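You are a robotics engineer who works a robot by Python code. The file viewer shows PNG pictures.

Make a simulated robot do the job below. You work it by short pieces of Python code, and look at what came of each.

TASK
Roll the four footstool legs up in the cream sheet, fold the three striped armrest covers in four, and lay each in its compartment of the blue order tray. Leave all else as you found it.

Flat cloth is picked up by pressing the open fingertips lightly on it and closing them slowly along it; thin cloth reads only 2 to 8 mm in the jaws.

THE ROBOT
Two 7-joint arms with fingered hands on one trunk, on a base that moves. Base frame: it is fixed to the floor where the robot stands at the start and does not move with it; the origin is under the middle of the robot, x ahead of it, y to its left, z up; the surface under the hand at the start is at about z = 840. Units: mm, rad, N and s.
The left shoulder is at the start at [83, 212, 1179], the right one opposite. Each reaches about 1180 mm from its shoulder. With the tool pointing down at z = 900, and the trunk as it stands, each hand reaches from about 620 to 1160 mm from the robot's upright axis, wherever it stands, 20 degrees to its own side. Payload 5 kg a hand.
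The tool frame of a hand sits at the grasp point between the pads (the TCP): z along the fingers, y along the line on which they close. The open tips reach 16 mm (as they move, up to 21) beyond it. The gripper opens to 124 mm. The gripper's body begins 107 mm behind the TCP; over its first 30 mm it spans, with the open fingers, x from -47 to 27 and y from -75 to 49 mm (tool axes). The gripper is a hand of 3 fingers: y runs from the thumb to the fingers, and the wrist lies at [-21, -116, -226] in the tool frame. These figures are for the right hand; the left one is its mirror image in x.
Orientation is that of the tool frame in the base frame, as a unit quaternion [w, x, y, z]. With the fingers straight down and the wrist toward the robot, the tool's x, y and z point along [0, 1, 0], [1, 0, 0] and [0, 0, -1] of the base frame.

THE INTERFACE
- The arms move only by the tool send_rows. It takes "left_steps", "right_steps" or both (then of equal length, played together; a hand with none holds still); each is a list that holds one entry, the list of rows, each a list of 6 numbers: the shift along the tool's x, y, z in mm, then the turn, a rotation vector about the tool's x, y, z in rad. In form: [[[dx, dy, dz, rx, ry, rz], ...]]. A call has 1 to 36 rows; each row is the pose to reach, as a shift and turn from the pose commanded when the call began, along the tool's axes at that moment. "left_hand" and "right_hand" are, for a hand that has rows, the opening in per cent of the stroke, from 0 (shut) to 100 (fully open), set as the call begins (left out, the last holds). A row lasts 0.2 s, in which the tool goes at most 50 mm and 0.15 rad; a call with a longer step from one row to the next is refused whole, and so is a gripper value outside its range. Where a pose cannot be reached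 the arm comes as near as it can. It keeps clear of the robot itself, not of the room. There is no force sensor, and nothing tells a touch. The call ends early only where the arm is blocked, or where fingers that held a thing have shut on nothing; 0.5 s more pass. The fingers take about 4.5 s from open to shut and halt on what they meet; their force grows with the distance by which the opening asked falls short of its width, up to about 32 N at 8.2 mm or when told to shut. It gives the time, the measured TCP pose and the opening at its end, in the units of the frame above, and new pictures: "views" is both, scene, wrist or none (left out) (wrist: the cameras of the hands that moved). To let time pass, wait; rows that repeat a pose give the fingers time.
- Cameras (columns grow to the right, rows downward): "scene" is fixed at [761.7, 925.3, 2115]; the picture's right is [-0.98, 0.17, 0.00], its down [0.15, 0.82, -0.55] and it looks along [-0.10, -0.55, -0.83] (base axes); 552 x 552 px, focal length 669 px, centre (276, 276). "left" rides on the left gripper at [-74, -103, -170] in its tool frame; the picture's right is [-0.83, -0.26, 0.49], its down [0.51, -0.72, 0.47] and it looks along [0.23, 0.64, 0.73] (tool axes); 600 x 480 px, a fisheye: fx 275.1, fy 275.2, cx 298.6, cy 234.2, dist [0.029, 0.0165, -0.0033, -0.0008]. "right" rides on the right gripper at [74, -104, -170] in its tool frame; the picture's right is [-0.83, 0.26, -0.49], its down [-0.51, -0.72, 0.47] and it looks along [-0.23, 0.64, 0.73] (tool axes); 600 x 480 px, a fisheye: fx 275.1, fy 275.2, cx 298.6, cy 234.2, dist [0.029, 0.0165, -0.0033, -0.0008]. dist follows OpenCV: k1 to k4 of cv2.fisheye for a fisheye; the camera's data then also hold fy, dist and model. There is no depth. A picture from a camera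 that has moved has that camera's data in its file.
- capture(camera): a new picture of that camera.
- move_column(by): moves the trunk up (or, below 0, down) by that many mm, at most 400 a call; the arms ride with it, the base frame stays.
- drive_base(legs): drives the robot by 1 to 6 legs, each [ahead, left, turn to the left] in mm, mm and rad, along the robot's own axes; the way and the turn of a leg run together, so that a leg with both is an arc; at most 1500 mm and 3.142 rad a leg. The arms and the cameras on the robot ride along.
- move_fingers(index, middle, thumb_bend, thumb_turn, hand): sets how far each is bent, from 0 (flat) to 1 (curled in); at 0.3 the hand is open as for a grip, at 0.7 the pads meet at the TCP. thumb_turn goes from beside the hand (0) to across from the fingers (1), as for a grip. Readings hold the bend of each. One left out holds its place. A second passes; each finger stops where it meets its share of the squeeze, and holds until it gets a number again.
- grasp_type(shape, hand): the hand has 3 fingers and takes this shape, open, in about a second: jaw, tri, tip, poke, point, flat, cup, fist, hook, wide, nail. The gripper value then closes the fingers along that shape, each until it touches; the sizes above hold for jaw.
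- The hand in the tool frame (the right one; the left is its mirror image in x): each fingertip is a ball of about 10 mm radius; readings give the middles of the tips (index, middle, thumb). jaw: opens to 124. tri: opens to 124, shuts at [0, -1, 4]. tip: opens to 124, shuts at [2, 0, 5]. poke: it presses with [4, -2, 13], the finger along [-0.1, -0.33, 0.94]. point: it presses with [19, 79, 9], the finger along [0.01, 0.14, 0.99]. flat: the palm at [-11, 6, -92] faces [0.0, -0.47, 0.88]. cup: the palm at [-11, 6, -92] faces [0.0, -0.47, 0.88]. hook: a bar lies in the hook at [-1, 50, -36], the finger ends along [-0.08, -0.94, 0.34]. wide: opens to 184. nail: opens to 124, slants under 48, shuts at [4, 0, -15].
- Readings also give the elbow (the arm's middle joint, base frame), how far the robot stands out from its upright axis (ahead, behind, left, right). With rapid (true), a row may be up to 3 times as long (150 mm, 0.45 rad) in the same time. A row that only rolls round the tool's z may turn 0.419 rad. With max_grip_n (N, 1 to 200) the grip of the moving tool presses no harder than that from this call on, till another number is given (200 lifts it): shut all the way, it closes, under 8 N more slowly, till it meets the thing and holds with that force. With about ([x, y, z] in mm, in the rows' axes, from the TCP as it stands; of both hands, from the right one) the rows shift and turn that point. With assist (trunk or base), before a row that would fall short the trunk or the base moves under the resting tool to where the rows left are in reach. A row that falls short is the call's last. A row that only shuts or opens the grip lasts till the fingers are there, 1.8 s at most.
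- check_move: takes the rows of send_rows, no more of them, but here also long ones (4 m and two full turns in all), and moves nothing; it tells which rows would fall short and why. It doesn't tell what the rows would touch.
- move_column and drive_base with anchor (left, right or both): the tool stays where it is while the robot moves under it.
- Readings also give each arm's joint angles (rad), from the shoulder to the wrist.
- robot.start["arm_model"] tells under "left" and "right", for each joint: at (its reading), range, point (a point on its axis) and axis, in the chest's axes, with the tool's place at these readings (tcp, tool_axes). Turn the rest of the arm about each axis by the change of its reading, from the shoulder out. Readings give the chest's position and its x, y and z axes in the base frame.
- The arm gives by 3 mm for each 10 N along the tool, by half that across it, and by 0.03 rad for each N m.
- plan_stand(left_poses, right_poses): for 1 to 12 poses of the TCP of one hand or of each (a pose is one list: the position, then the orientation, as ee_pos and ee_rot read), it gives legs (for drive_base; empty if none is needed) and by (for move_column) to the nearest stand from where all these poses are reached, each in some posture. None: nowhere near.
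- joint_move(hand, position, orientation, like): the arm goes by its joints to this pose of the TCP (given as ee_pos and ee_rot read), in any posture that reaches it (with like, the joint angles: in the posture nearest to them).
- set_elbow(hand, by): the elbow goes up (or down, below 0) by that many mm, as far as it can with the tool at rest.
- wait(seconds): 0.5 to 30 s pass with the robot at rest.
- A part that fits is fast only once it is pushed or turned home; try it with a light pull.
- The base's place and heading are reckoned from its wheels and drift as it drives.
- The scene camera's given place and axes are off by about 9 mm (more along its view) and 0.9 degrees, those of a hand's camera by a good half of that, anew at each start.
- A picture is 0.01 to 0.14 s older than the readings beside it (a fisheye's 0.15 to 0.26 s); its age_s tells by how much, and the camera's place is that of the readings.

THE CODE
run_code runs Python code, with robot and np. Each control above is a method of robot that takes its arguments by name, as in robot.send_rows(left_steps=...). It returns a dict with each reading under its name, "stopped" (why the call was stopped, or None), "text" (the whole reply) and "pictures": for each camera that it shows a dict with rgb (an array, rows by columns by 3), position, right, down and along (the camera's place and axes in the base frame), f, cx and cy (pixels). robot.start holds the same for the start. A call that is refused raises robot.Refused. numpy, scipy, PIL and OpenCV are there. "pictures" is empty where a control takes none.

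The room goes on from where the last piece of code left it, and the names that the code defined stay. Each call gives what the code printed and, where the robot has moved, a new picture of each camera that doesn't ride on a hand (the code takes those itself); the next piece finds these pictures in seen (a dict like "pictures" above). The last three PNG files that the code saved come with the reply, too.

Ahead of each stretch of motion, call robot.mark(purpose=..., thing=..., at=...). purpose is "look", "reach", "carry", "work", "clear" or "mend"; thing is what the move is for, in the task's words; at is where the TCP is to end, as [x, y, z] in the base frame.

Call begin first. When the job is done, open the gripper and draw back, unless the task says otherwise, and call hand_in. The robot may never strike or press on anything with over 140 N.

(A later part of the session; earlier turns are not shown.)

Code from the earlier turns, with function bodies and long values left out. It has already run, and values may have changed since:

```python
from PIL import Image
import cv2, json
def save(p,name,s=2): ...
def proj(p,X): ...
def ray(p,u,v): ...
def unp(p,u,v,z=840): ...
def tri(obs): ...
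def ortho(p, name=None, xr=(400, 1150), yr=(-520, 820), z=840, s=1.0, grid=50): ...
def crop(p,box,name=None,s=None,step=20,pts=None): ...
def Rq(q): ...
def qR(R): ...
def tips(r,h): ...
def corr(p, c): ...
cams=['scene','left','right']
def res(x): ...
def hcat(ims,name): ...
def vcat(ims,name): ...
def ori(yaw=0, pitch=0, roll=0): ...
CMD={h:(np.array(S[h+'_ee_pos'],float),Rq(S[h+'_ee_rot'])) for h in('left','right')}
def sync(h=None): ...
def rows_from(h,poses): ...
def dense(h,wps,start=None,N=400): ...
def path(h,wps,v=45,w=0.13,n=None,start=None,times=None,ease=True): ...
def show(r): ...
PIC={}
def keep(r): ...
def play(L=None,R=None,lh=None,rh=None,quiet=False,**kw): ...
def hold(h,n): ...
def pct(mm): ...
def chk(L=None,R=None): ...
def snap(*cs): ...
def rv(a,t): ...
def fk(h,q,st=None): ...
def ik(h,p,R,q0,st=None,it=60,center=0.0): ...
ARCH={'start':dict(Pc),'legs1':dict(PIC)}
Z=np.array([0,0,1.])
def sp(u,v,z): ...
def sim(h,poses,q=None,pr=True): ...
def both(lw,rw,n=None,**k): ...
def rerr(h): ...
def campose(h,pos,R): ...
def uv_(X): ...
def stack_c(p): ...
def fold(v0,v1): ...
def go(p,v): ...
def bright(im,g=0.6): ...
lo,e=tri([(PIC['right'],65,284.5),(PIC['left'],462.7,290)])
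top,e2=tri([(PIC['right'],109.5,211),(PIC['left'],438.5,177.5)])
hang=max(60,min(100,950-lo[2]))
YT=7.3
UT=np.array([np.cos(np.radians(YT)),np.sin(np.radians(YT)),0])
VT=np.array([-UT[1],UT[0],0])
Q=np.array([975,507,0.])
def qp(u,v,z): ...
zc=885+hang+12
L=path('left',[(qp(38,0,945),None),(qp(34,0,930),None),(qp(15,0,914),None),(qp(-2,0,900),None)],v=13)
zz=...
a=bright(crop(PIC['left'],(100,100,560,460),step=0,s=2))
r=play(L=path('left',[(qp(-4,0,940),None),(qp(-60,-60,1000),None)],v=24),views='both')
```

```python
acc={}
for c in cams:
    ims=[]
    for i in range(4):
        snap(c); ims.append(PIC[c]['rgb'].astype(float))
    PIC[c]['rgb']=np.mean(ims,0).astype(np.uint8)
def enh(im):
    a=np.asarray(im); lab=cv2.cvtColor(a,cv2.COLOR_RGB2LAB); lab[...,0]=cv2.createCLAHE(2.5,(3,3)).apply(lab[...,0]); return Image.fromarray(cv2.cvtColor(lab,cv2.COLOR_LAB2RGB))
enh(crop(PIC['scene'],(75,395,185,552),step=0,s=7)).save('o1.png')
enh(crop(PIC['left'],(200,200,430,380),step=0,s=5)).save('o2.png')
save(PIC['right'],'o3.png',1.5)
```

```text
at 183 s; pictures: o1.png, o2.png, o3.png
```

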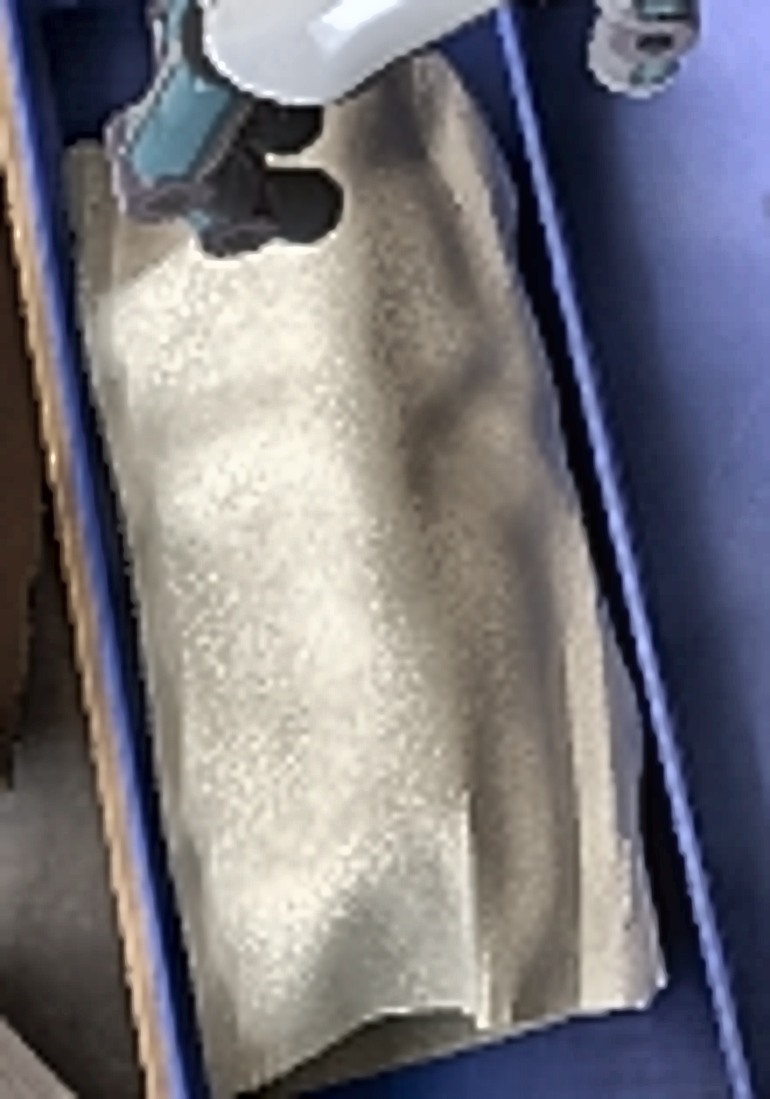

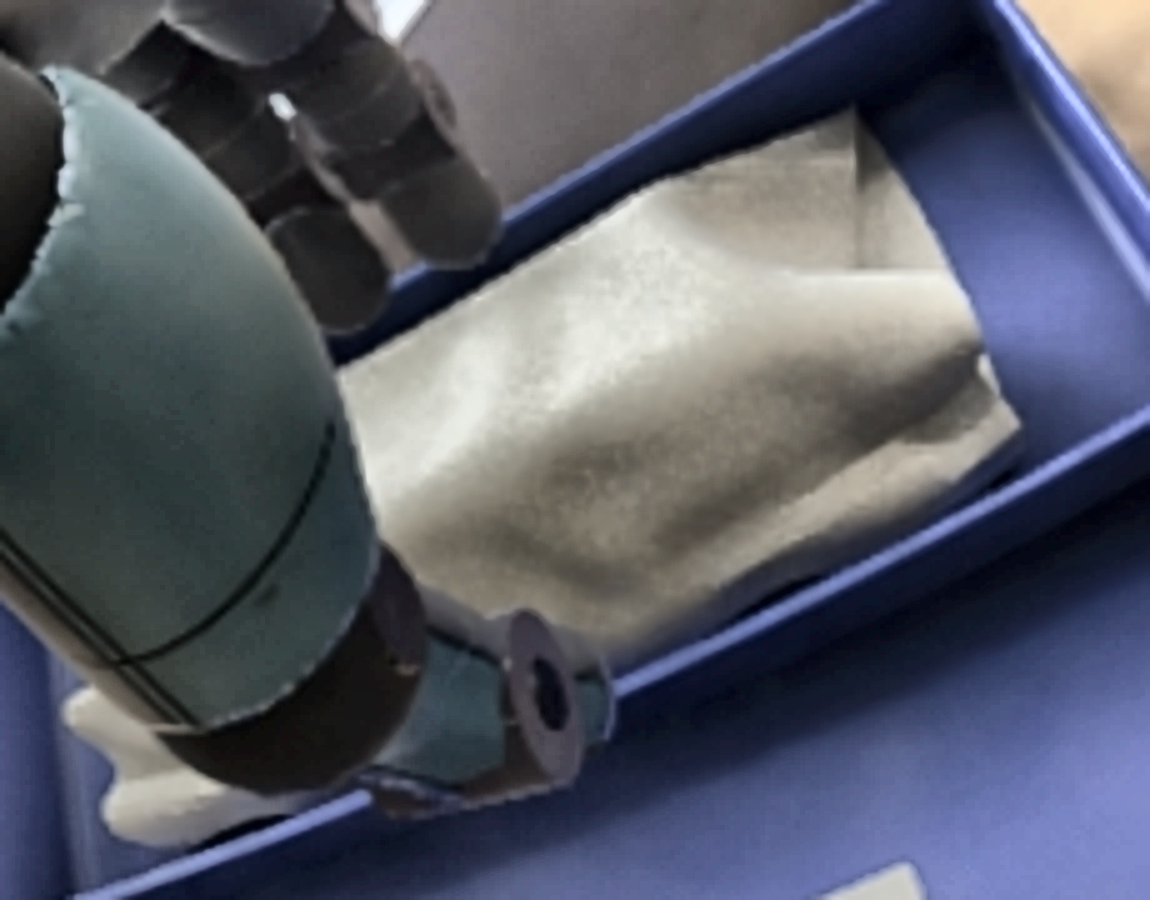

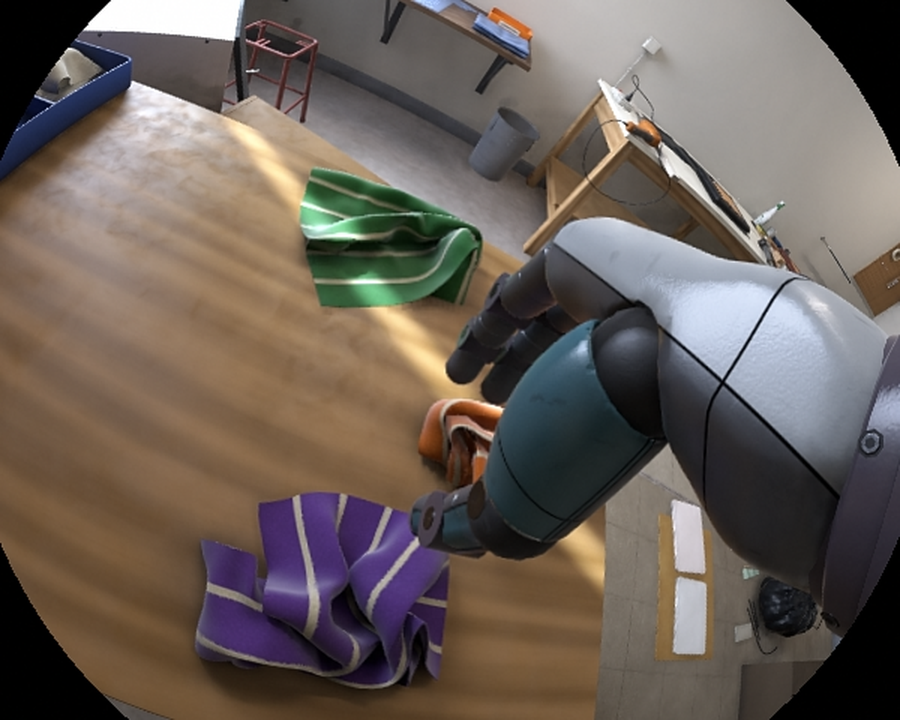

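```python
ARCH['cov1']=dict(PIC)
def around(p,X,rad,size=660,step=10,g=0.8,pts=None):
    uv=proj(p,np.array(X,float)); d=np.linalg.norm(np.array(X)-p['position']); k=int(rad/d*p['f']*1.1)
    u,v=int(uv[0]),int(uv[1]); s=max(1,round(size/(2*k)))
    q=dict(p); q['rgb']=(255*(p['rgb']/255.)**g).astype(np.uint8)
    return crop(q,(u-k,v-k,u+k,v+k),s=s,step=step if k<70 else 20,pts=pts)
def grid(ims,name,nc=2):
    w=max(i.width for i in ims);h=max(i.height for i in ims); nr=(len(ims)+nc-1)//nc
    o=Image.new('RGB',(w*nc,h*nr))
    for k,i in enumerate(ims): o.paste(i,((k%nc)*w,(k//nc)*h))
    o.save(name)
Xp=(680,-220,865);Xo=(900,-350,865);Xg=(1030,-110,860)
grid([around(ARCH['cov1']['scene'],Xp,110),around(ARCH['cov1']['right'],Xp,125),around(ARCH['legs1']['right'],Xp,120),around(ARCH['legs2']['right'],Xp,120)],'o1.png')
grid([around(ARCH['cov1']['scene'],Xo,130),around(ARCH['start']['right'],Xo,130),around(ARCH['legs1']['right'],Xo,130),around(ARCH['legs2']['right'],Xo,130)],'o2.png')
grid([around(ARCH['cov1']['scene'],Xg,140),around(ARCH['cov1']['right'],Xg,150),around(ARCH['start']['left'],Xg,150),around(ARCH['near0']['left'],Xg,150)],'o3.png')
```

```text
at 183 s; pictures: o1.png, o2.png, o3.png
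```

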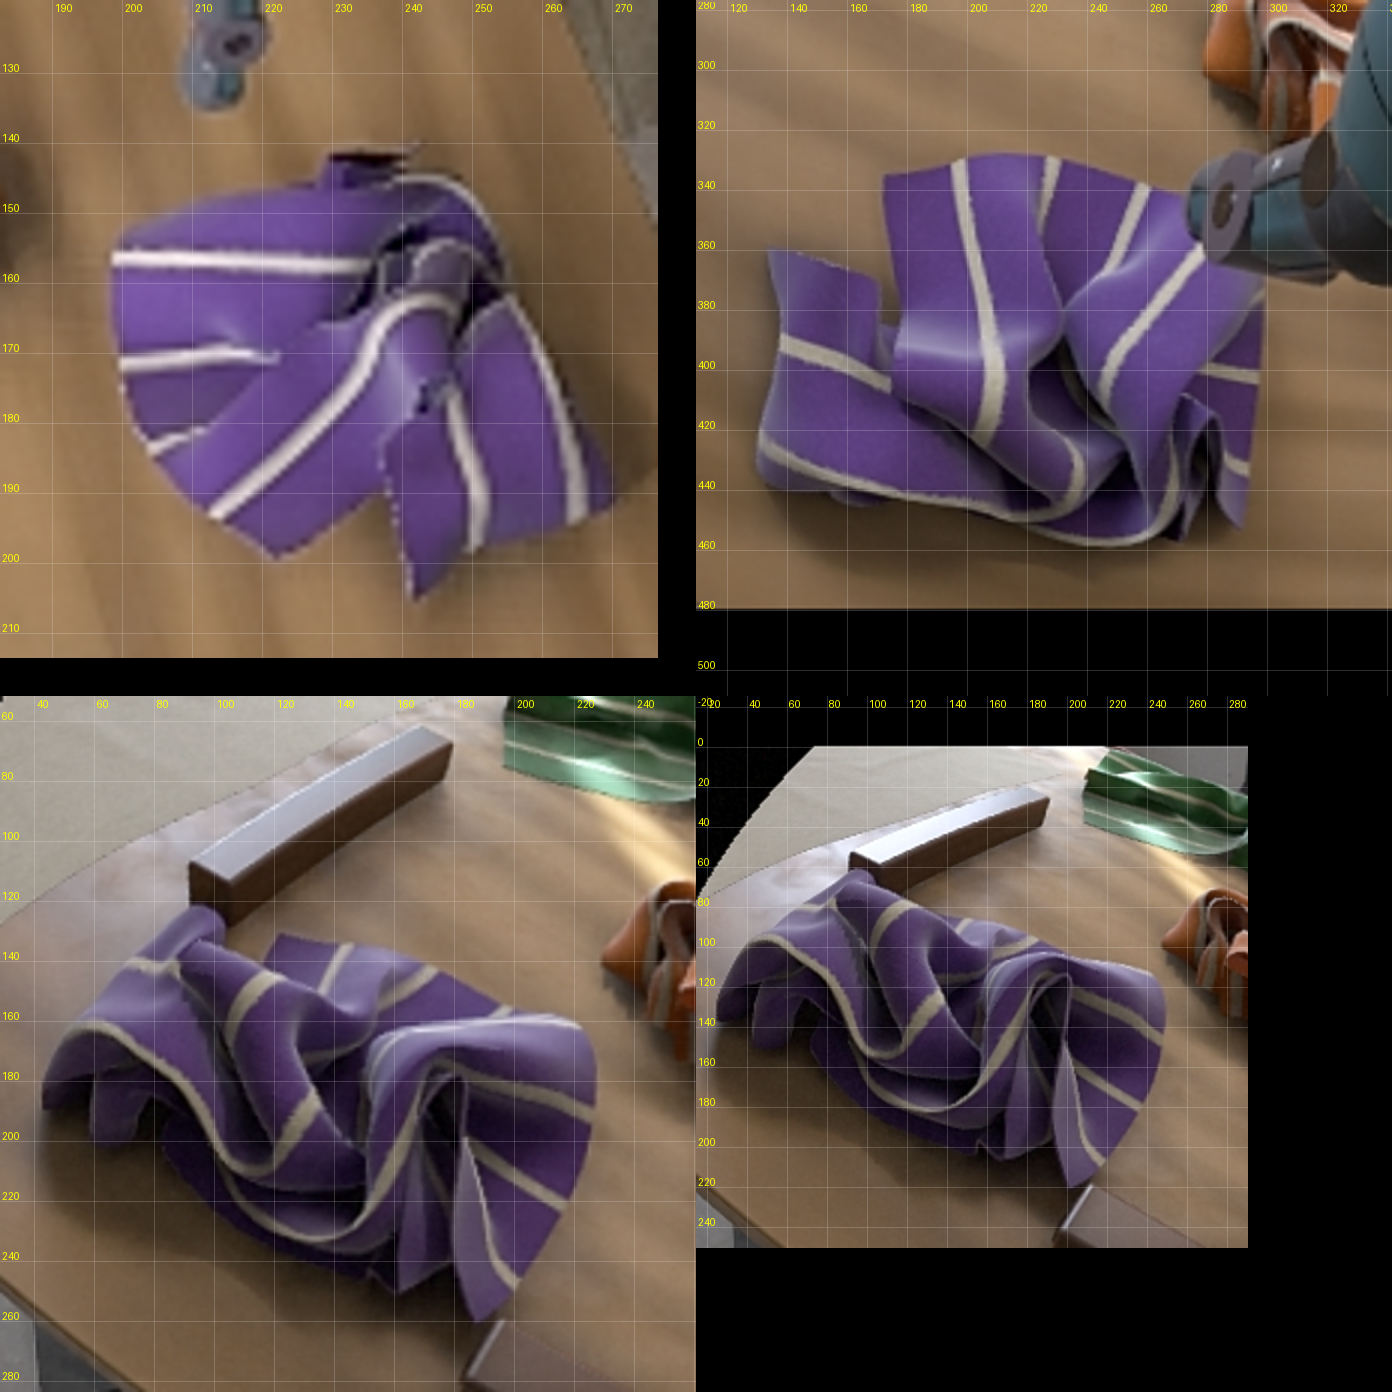

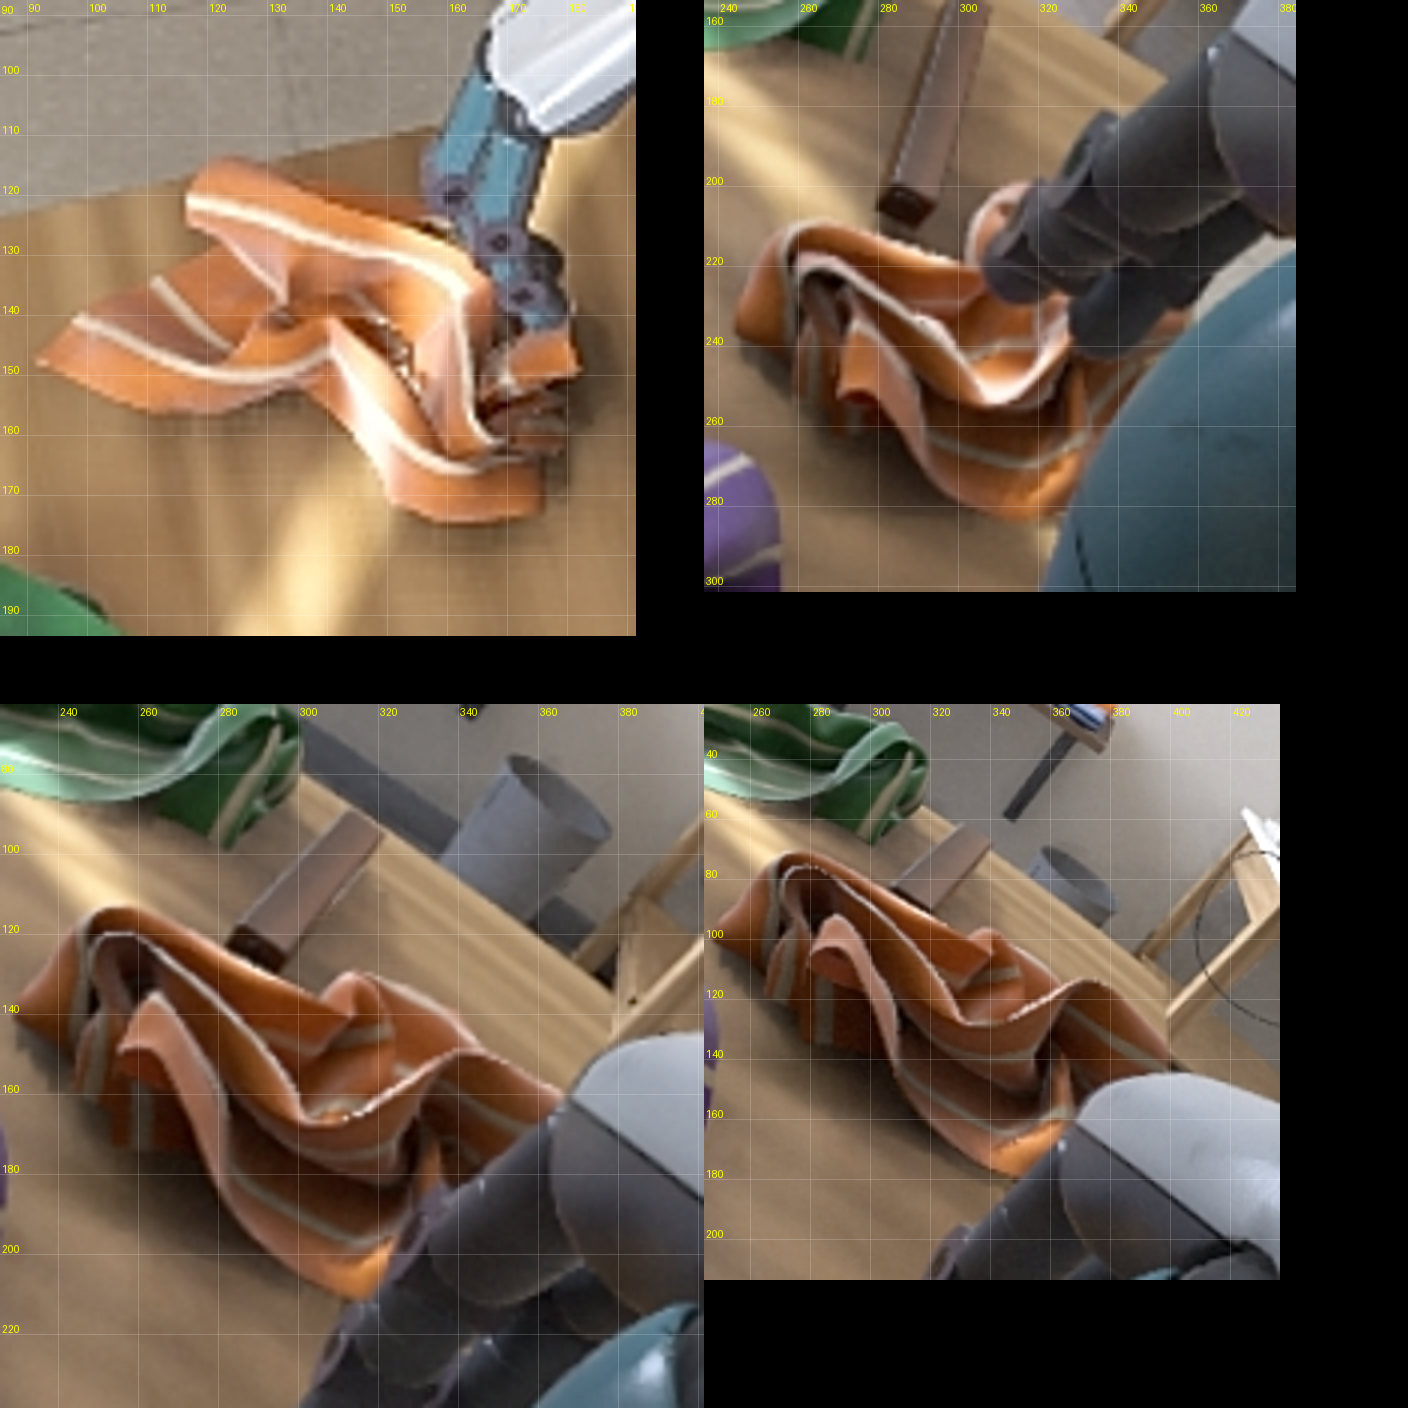

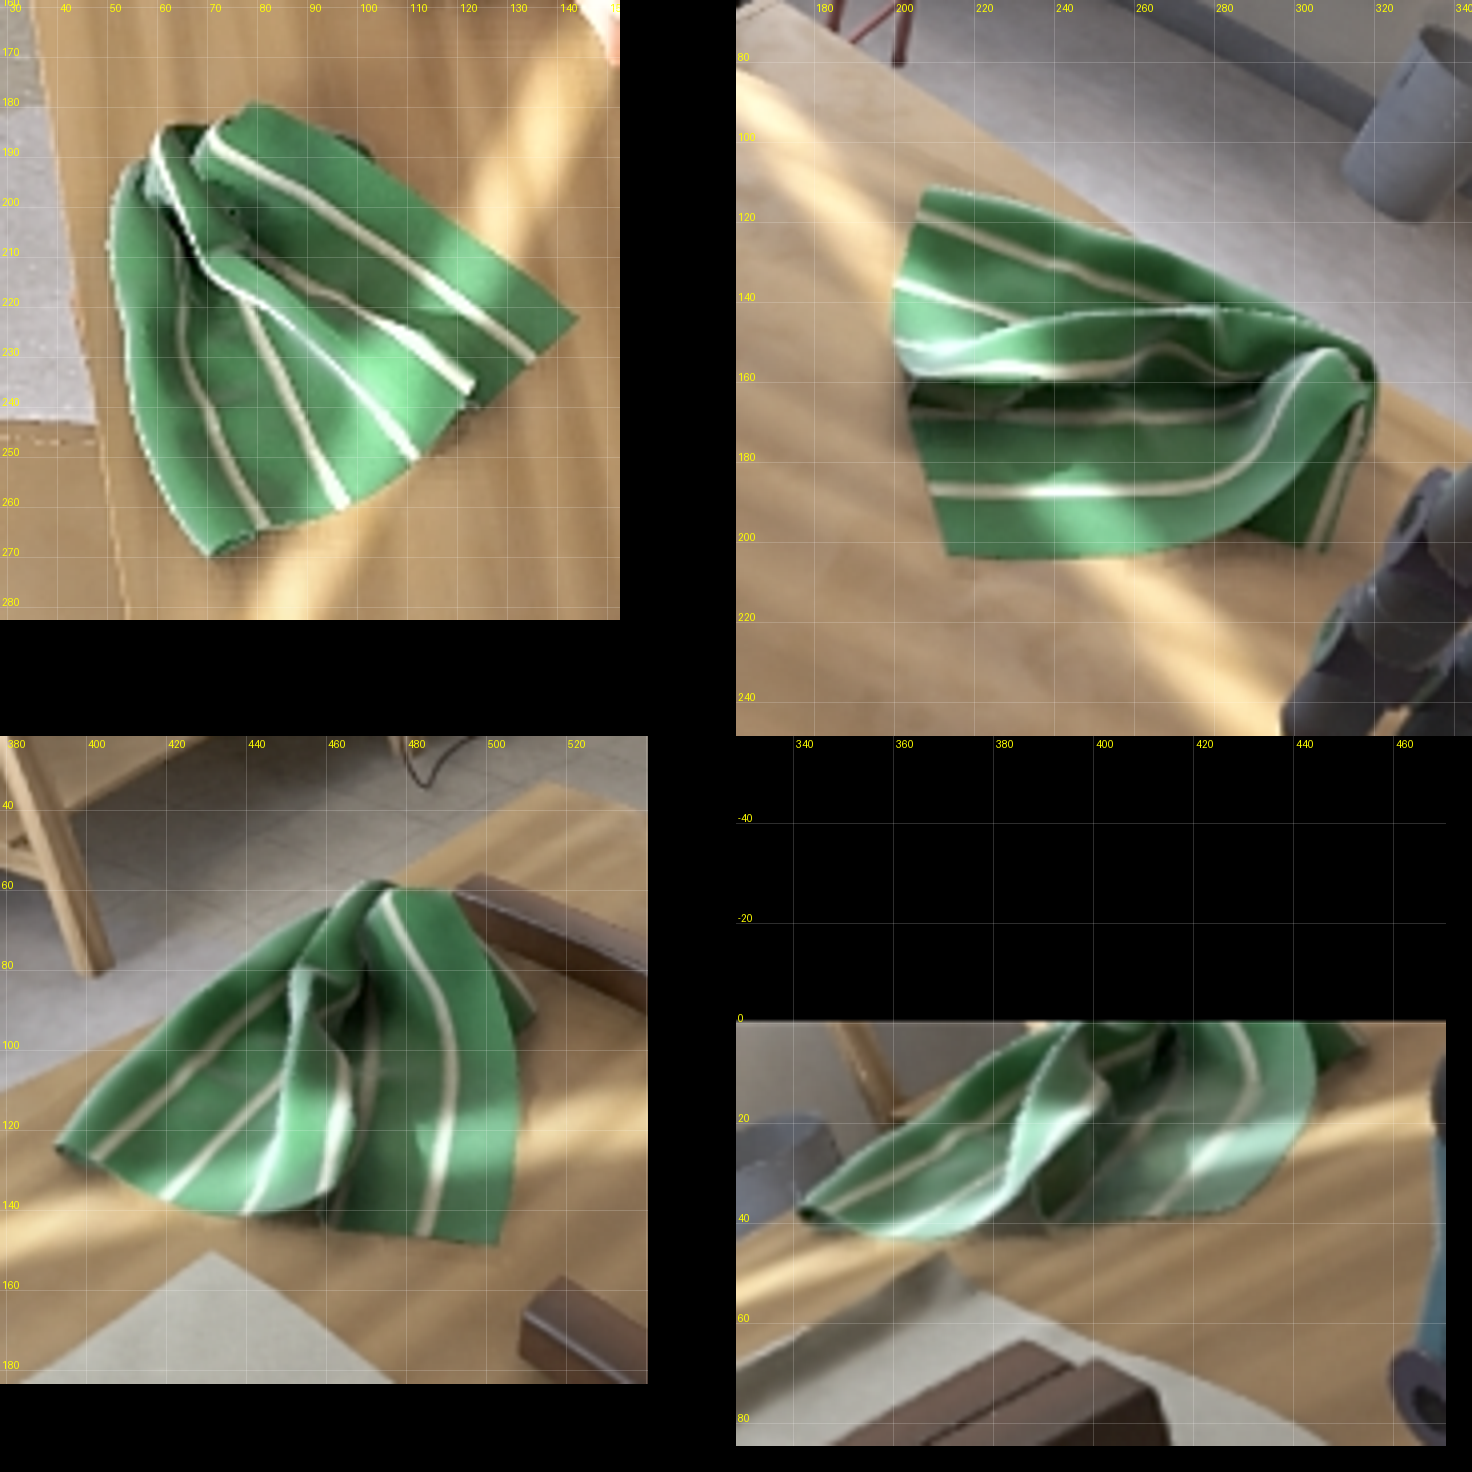

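```python
sc=ARCH['cov1']['scene'];c1=ARCH['cov1']['right'];l1=ARCH['legs1']['right'];l2=ARCH['legs2']['right'];s0=ARCH['start']['right']
T_={
'P1':[(sc,222.3,199.3),(c1,172,335),(l1,121.5,131),(s0,157.5,251)],
'P1 stripe1':[(sc,213,193.5),(c1,197.5,330),(l1,144.5,135)],
'P1 stripe2':[(sc,204,184),(c1,228.5,329),(l1,173,142)],
'P1 side':[(sc,236.5,189.5),(c1,178,383)],
'P2':[(l1,187,260.5),(l2,201,220),(c1,292,453),(s0,245,354)],
'P2 stripe7':[(l1,201,248),(l2,217,209),(c1,293.5,434)],
'P2 stripe6':[(l1,217,220),(l2,235,181),(c1,297,402)],
'P2 stripe5':[(l1,226,192),(l2,246,141),(c1,299,376)],
'P2 side':[(l1,181,212),(l2,194,172)],
'P2 arch':[(l1,182,178),(l2,200,114),(c1,276,408)],
'P3':[(sc,242,205.5),(c1,133,360)],
'O1':[(sc,91.5,148),(ARCH['start']['left'],548.5,64)],
'O2':[(sc,175.5,173),(s0,244.5,236),(l1,228.5,141),(l2,247.5,101)],
'O3':[(sc,182,149.5),(s0,270,252),(l1,255,149),(l2,280.5,105)],
}
for k,o in T_.items(): print(k,*tri(o))
hcat([ortho(c1,xr=(570,790),yr=(-360,-90),z=850,s=2.5,grid=20),ortho(sc,xr=(570,790),yr=(-360,-90),z=850,s=2.5,grid=20)],'o1.png')
```

```text
P1 [ 714.7 -139.4  843.3] [1.9 2.  1.5 1.5]
P1 stripe1 [ 734.6 -164.   841.2] [1.4 2.5 1.2]
P1 stripe2 [ 753.5 -197.9  842.7] [1.8 2.4 0.8]
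P1 side [ 671.7 -170.3  837. ] [1.8 1.8]
P2 [ 635.7 -320.1  856.2] [1.5 2.2 3.6 1.8]
P2 stripe7 [ 659.4 -321.4  846.7] [0.3 2.3 2.5]
P2 stripe6 [ 700.6 -314.   843.4] [0.7 3.3 3.3]
P2 stripe5 [ 730.6 -298.6  860.3] [3.5 3.8 2.7]
P2 side [ 693.6 -271.4  820.4] [0.5 0.5]
P2 arch [ 681.  -267.3  894.4] [1.9 1.6 1.4]
P3 [ 668.5 -113.4  841.7] [0.9 0.9]
O1 [1027.6 -372.6  841.4] [0.3 0.3]
O2 [ 819.3 -245.2  843.1] [0.7 1.9 0.7 1.4]
O3 [ 794.8 -290.3  879.1] [0.9 0.1 1.2 0.5]
at 183 s; pictures: o1.png
```

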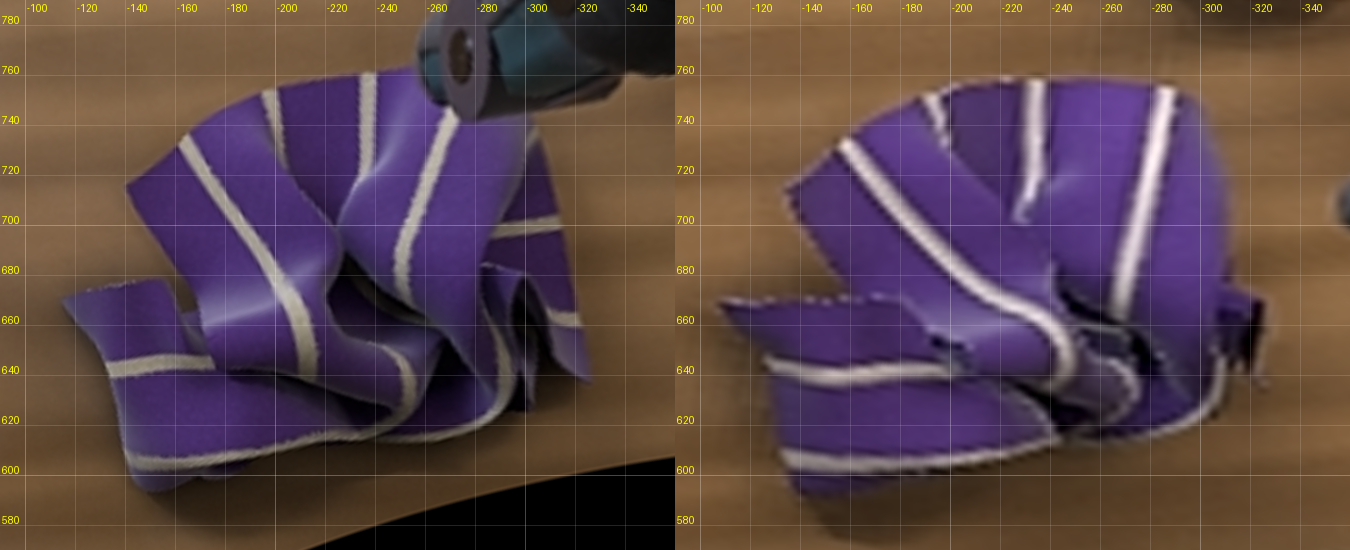

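```python
def d2(a): return np.array([np.cos(np.radians(a)),np.sin(np.radians(a)),0])
P1=np.array([714.7,-139.4,0]); yw=37
opn=46
tc=P1+22*d2(yw-90)+(9-(opn/2+10))*d2(yw)
print(tc)
robot.mark(purpose='reach',thing='purple armrest cover',at=list(tc+Z*859))
Lw=[([820,150,1000],ori(18)),(tc+[8,25,950],ori(yw,-0.5)),(tc+Z*915,None)]
Rw=[([740,-400,1020],ori(-20)),([720,-480,1000],ori(-30))]
L=path('left',Lw); R=path('right',Rw,n=len(L)-4)
chk(L,R+[R[-1]]*(len(L)-len(R))); sim('left',L);sim('right',R)
r=play(L,R,lh=pct(opn),views='both')
print(tips(r,'left').round())
hcat([Image.fromarray(PIC[c]['rgb']) for c in('left','right')],'o3.png')
ortho(PIC['left'],'o1.png',xr=(620,790),yr=(-300,-90),z=844,s=4,grid=20)
crop(PIC['scene'],(60,380,200,552),'o2.png',step=0,s=5)
```

```text
[ 708.77267827 -171.41354178    0.        ]
every row is in reach
left fingertips at the last pose, as now bent (base frame): [[748.0, -153.0, 910.0], [733.0, -133.0, 910.0], [673.0, -198.0, 913.0]]
right fingertips at the last pose, as now bent (base frame): [[760.0, -494.0, 996.0], [748.0, -515.0, 996.0], [683.0, -459.0, 998.0]]
left max err 0.2 0.000 lowest elbow [ 538.  346. 1108.] end q [ 2.03  0.09 -1.55  1.64  0.94 -1.94  2.09] end elbow [ 561.  218. 1138.]
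right max err 0.3 0.000 lowest elbow [ 227. -664. 1249.] end q [ 2.68  1.3  -2.13  1.95 -2.05  1.26 -1.89] end elbow [ 227. -664. 1249.]
t 187.3 stopped: None
  left [708.8, -171.2, 915.7] err [0.  0.2 0.7] rot err 0.003 w 45.1 J [ 2.18  0.08 -1.72  1.64  1.1  -1.8   2.18] elb [ 562.  214. 1205.]
  right [720.0, -480.5, 1000.6] err [ 0.  -0.5  0.6] rot err 0.003 w 61.8 J [ 2.56  1.31 -1.98  1.95 -2.07  1.3  -1.91] elb [ 227. -666. 1233.]
[[ 740. -159.  910.]
 [ 724. -140.  911.]
 [ 682. -192.  911.]]
at 187 s; pictures: scene, o3.png, o1.png, o2.png
```

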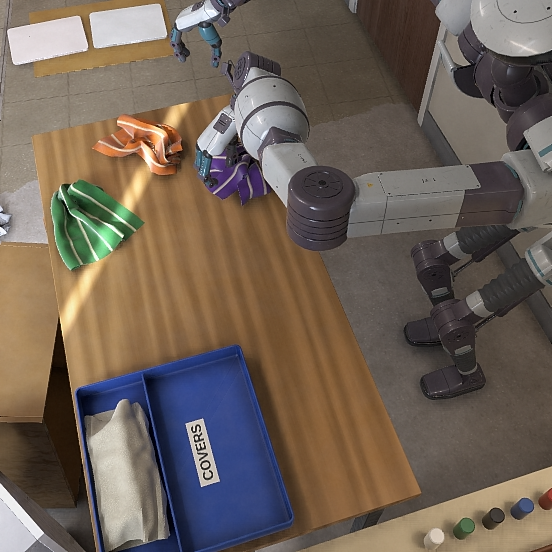

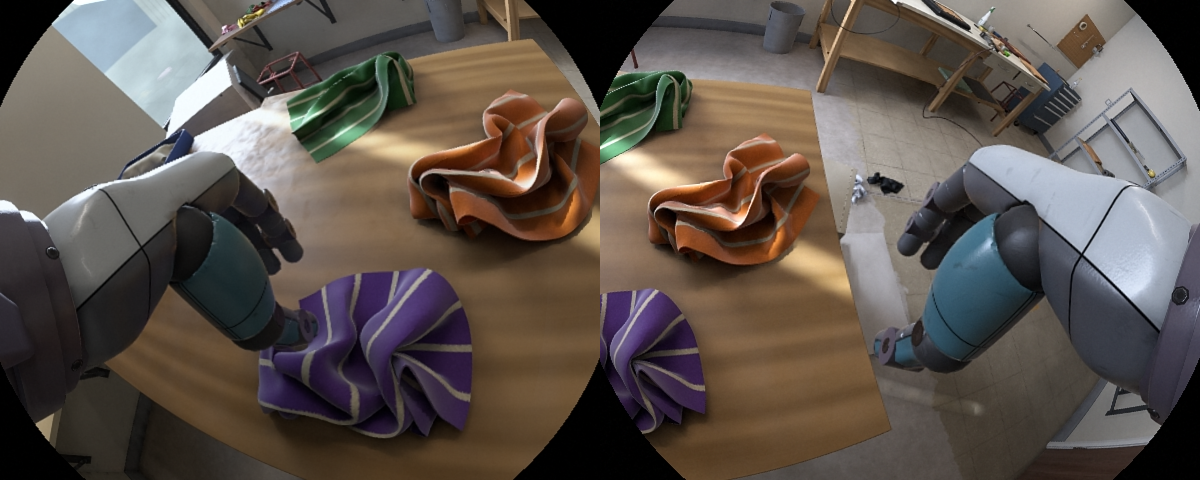

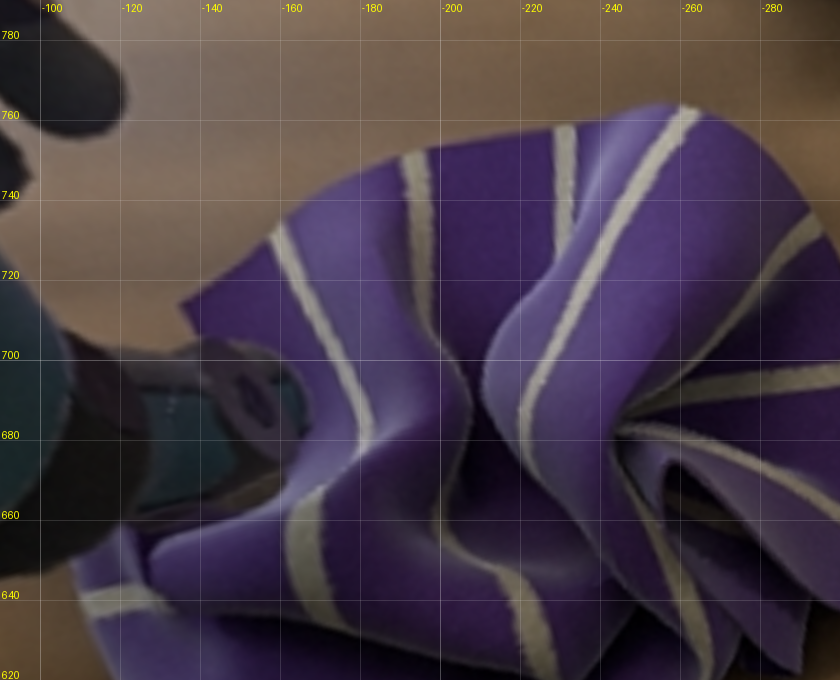

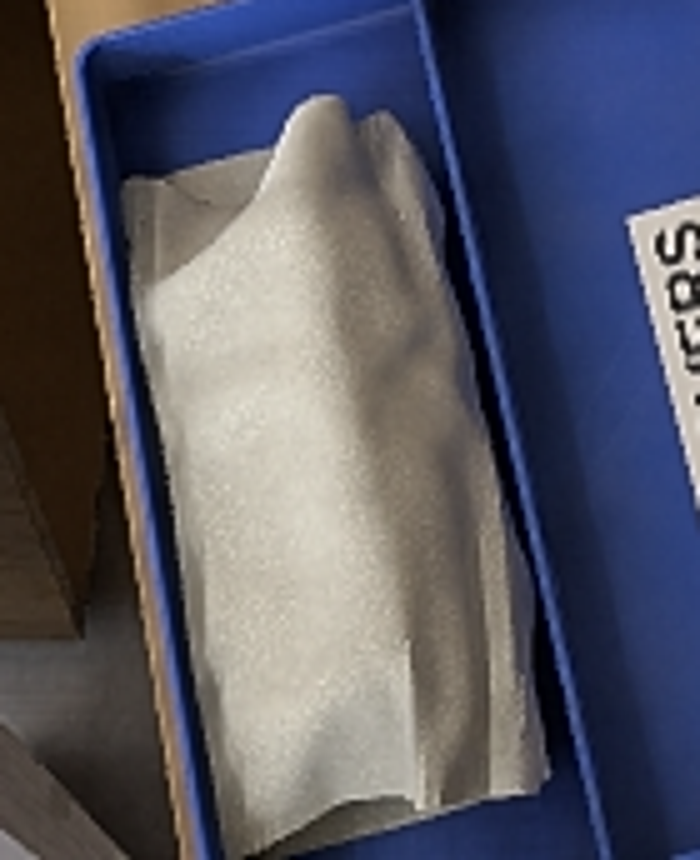

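```python
ARCH['p1']=dict(PIC)
def pinch(h,tc,R,z=857.8,opn=46,slide=-1.2,lift=25,two=None):
    # descend from the present pose to contact, close along the cloth
    k={'L' if h=='left' else 'R':None}; key=list(k)[0]; hk='lh' if h=='left' else 'rh'
    tc=np.array([tc[0],tc[1],0.])
    r=play(**{key:path(h,[(tc+Z*(z+14),R),(tc+Z*z,R)],v=16)},views='wrist',quiet=True)
    print('down',r[h+'_ee_pos'],tips(r,h).round(1)[:,2],rerr(h))
    a=Image.fromarray(PIC[h]['rgb'])
    y=R.apply([0,1,0]);y[2]=0; n=int(opn/5.4)+2
    r=play(**{key:[(tc+Z*(z+.3)+y*slide*min(i,n-2),R) for i in range(1,n+1)],hk:0},max_grip_n=25,views='wrist',quiet=True)
    print('shut',r[h+'_ee_pos'],r[h+'_gripper_width'],r[h+'_fingertips'])
    b=Image.fromarray(PIC[h]['rgb'])
    return a,b
tc2=tc+3*d2(yw)
a,b=pinch('left',tc2,ori(yw,-0.5),z=857.5)
r=play(L=path('left',[(CMD['left'][0]+[5,8,35],None)],v=14),views='both')
snap('right')
grid([a,b,Image.fromarray(PIC['left']['rgb']),Image.fromarray(PIC['right']['rgb'])],'o3.png')
```

```text
down [711.6, -169.8, 859.4] [853.9 854.3 855.1] [-0.0007 -0.0018 -0.0004]
shut [703.6, -175.1, 860.1] 0.0 [[-9.7, 5.6, 4.9], [15.3, 4.3, 5.9], [-0.3, -11.6, 3.3]]
t 192.6 stopped: None
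  left [708.6, -167.6, 893.1] err [ 0.1 -0.2  0.3] rot err 0.002 w 0.0 J [ 2.16  0.08 -1.74  1.65  1.08 -1.79  2.19] elb [ 562.  217. 1191.]
  right [719.8, -480.3, 1000.7] err [-0.2 -0.3  0.7] rot err 0.003 w 61.8 J [ 2.56  1.31 -1.98  1.95 -2.06  1.3  -1.91] elb [ 227. -666. 1231.]
at 193 s; pictures: scene, o3.png
```

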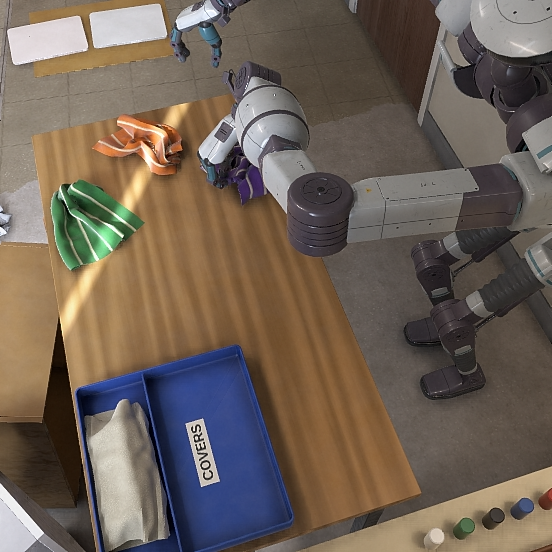

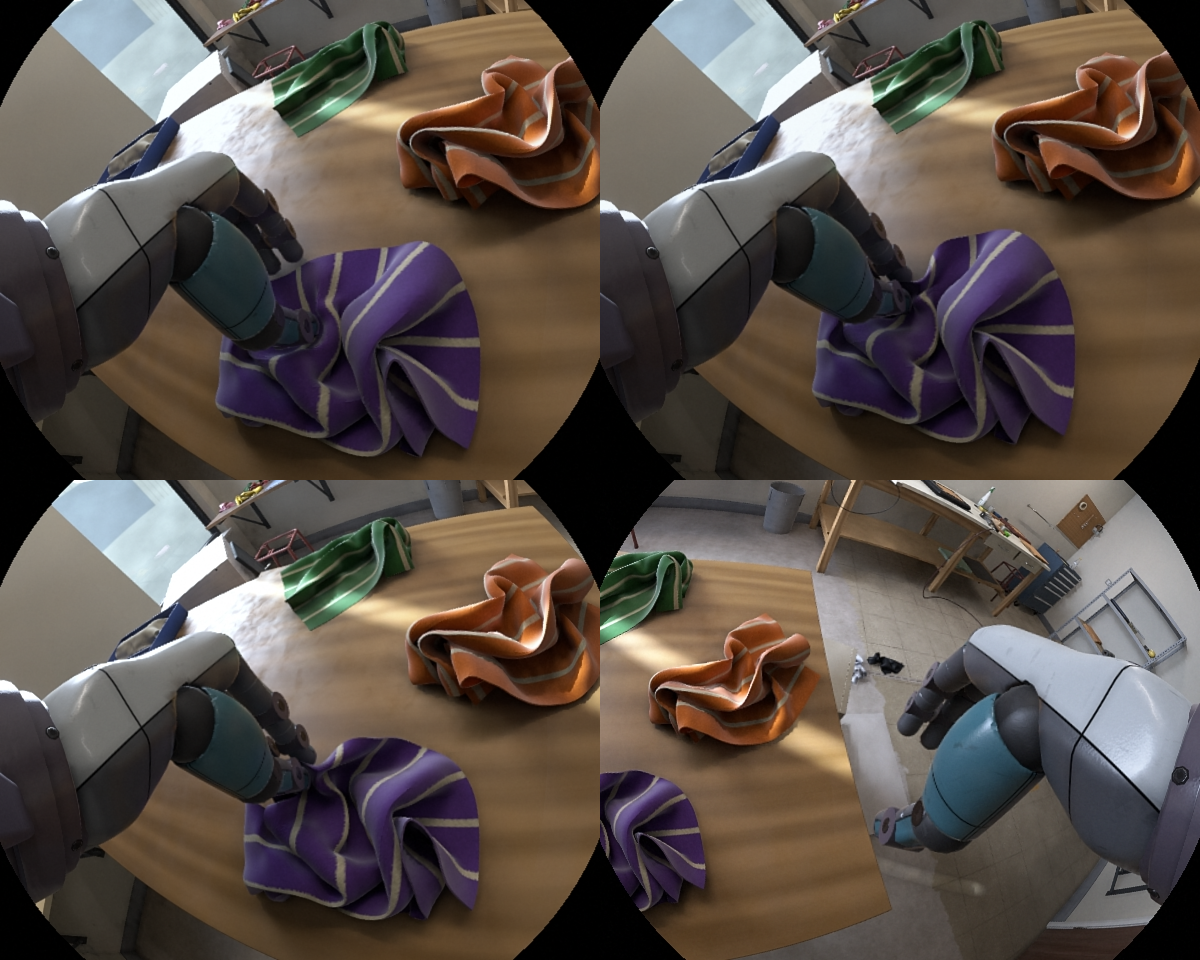

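```python
robot.mark(purpose='work',thing='purple armrest cover',at=[820,50,960])
L=path('left',[([745,-100,945],ori(30)),([820,50,960],ori(15))],v=25)
R=path('right',[([740,-400,1010],ori(-20))],n=len(L))
r=play(L,R,views='both')
hcat([Image.fromarray(PIC[c]['rgb']) for c in('left','right')],'o3.png')
ortho(PIC['scene'],'o1.png',xr=(540,940),yr=(-360,120),z=846,s=2.4,grid=20)
```

```text
t 195.4 stopped: None
  left [820.1, 50.1, 959.9] err [ 0.1  0.1 -0.1] rot err 0.005 w 0.0 J [ 2.27  0.55 -1.75  1.75  1.03 -1.4   1.54] elb [ 505.  433. 1236.]
  right [740.6, -400.1, 1010.0] err [ 0.6 -0.1  0. ] rot err 0.004 w 61.8 J [ 2.53  1.21 -1.94  1.97 -2.03  1.25 -1.95] elb [ 271. -648. 1248.]
at 195 s; pictures: scene, o3.png, o1.png
```

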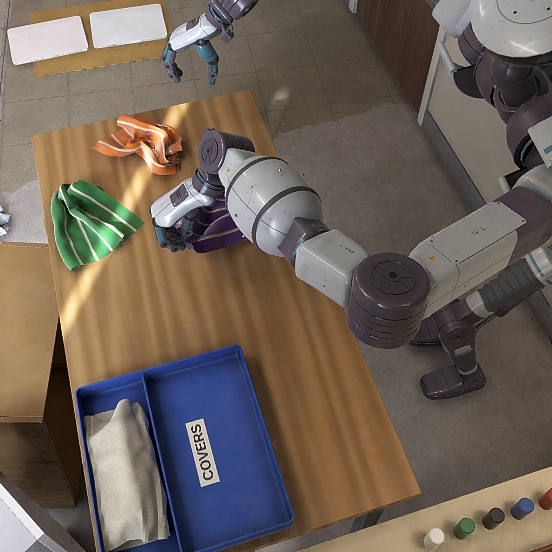

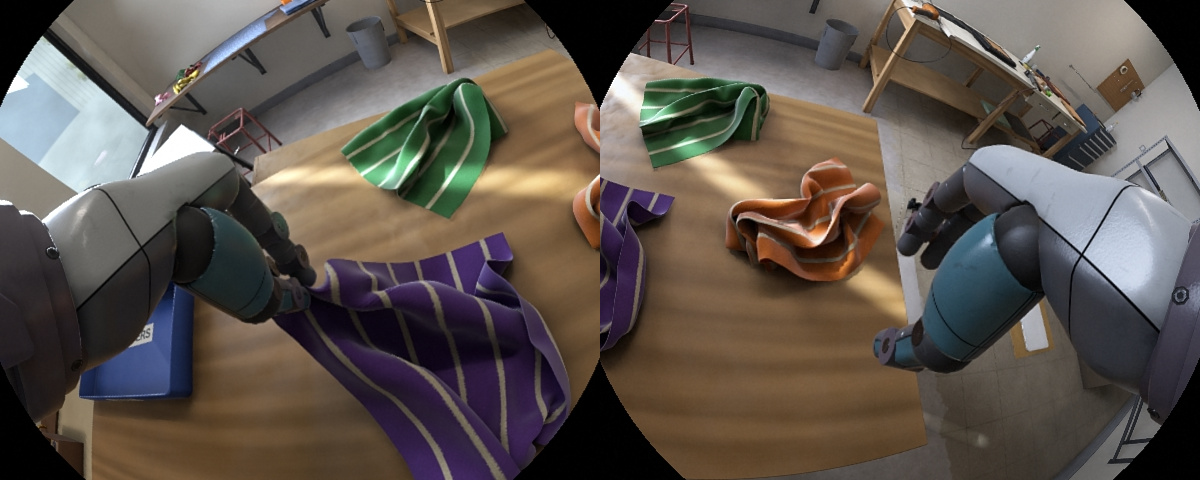

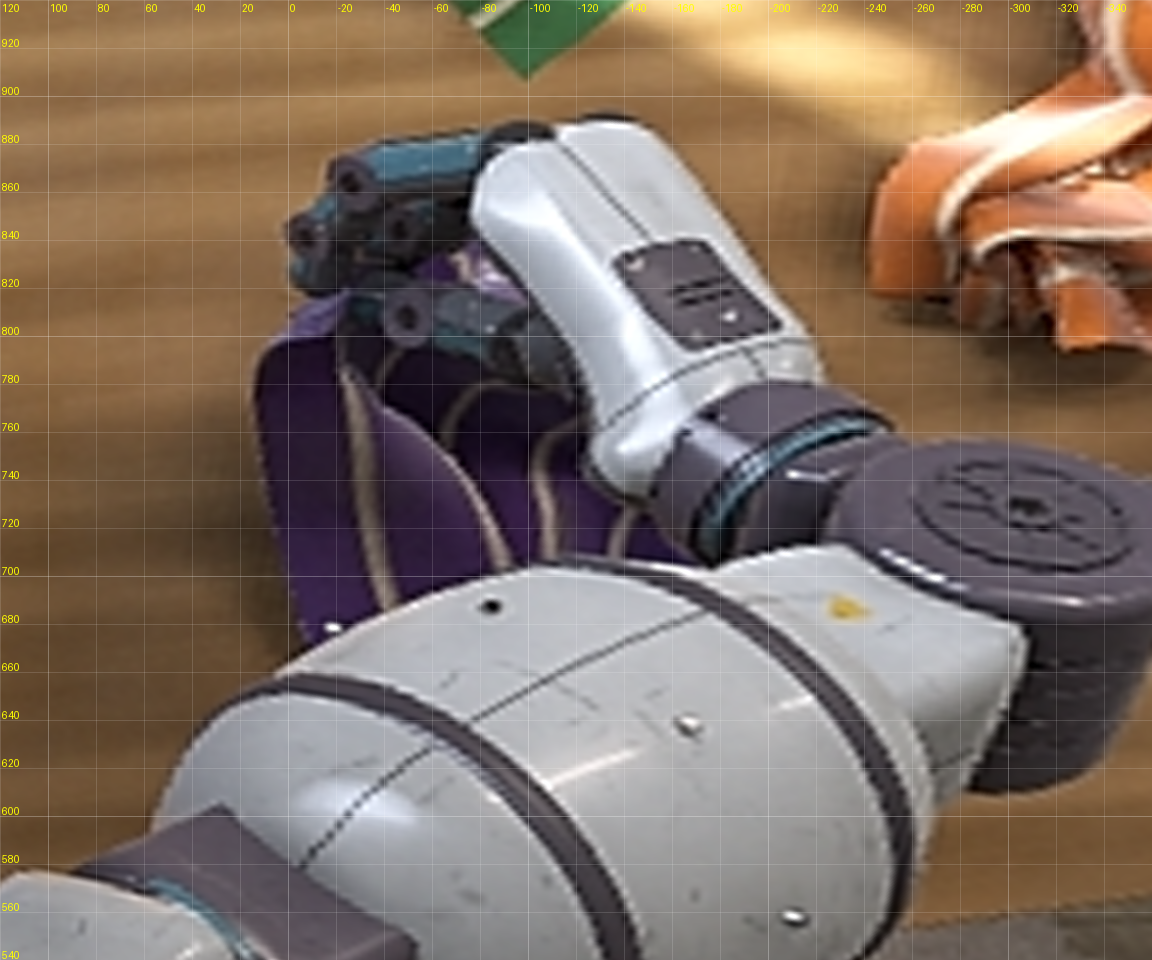

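```python
snap('left','right')
hcat([around(PIC['left'],(830,-150,850),90,g=.7),around(PIC['right'],(830,-150,850),90,g=.7)],'o1.png')
hcat([ortho(PIC[c],xr=(740,900),yr=(-230,-60),z=844,s=4,grid=20) for c in('left','right')],'o2.png')
```

```text
at 196 s; pictures: o1.png, o2.png
```

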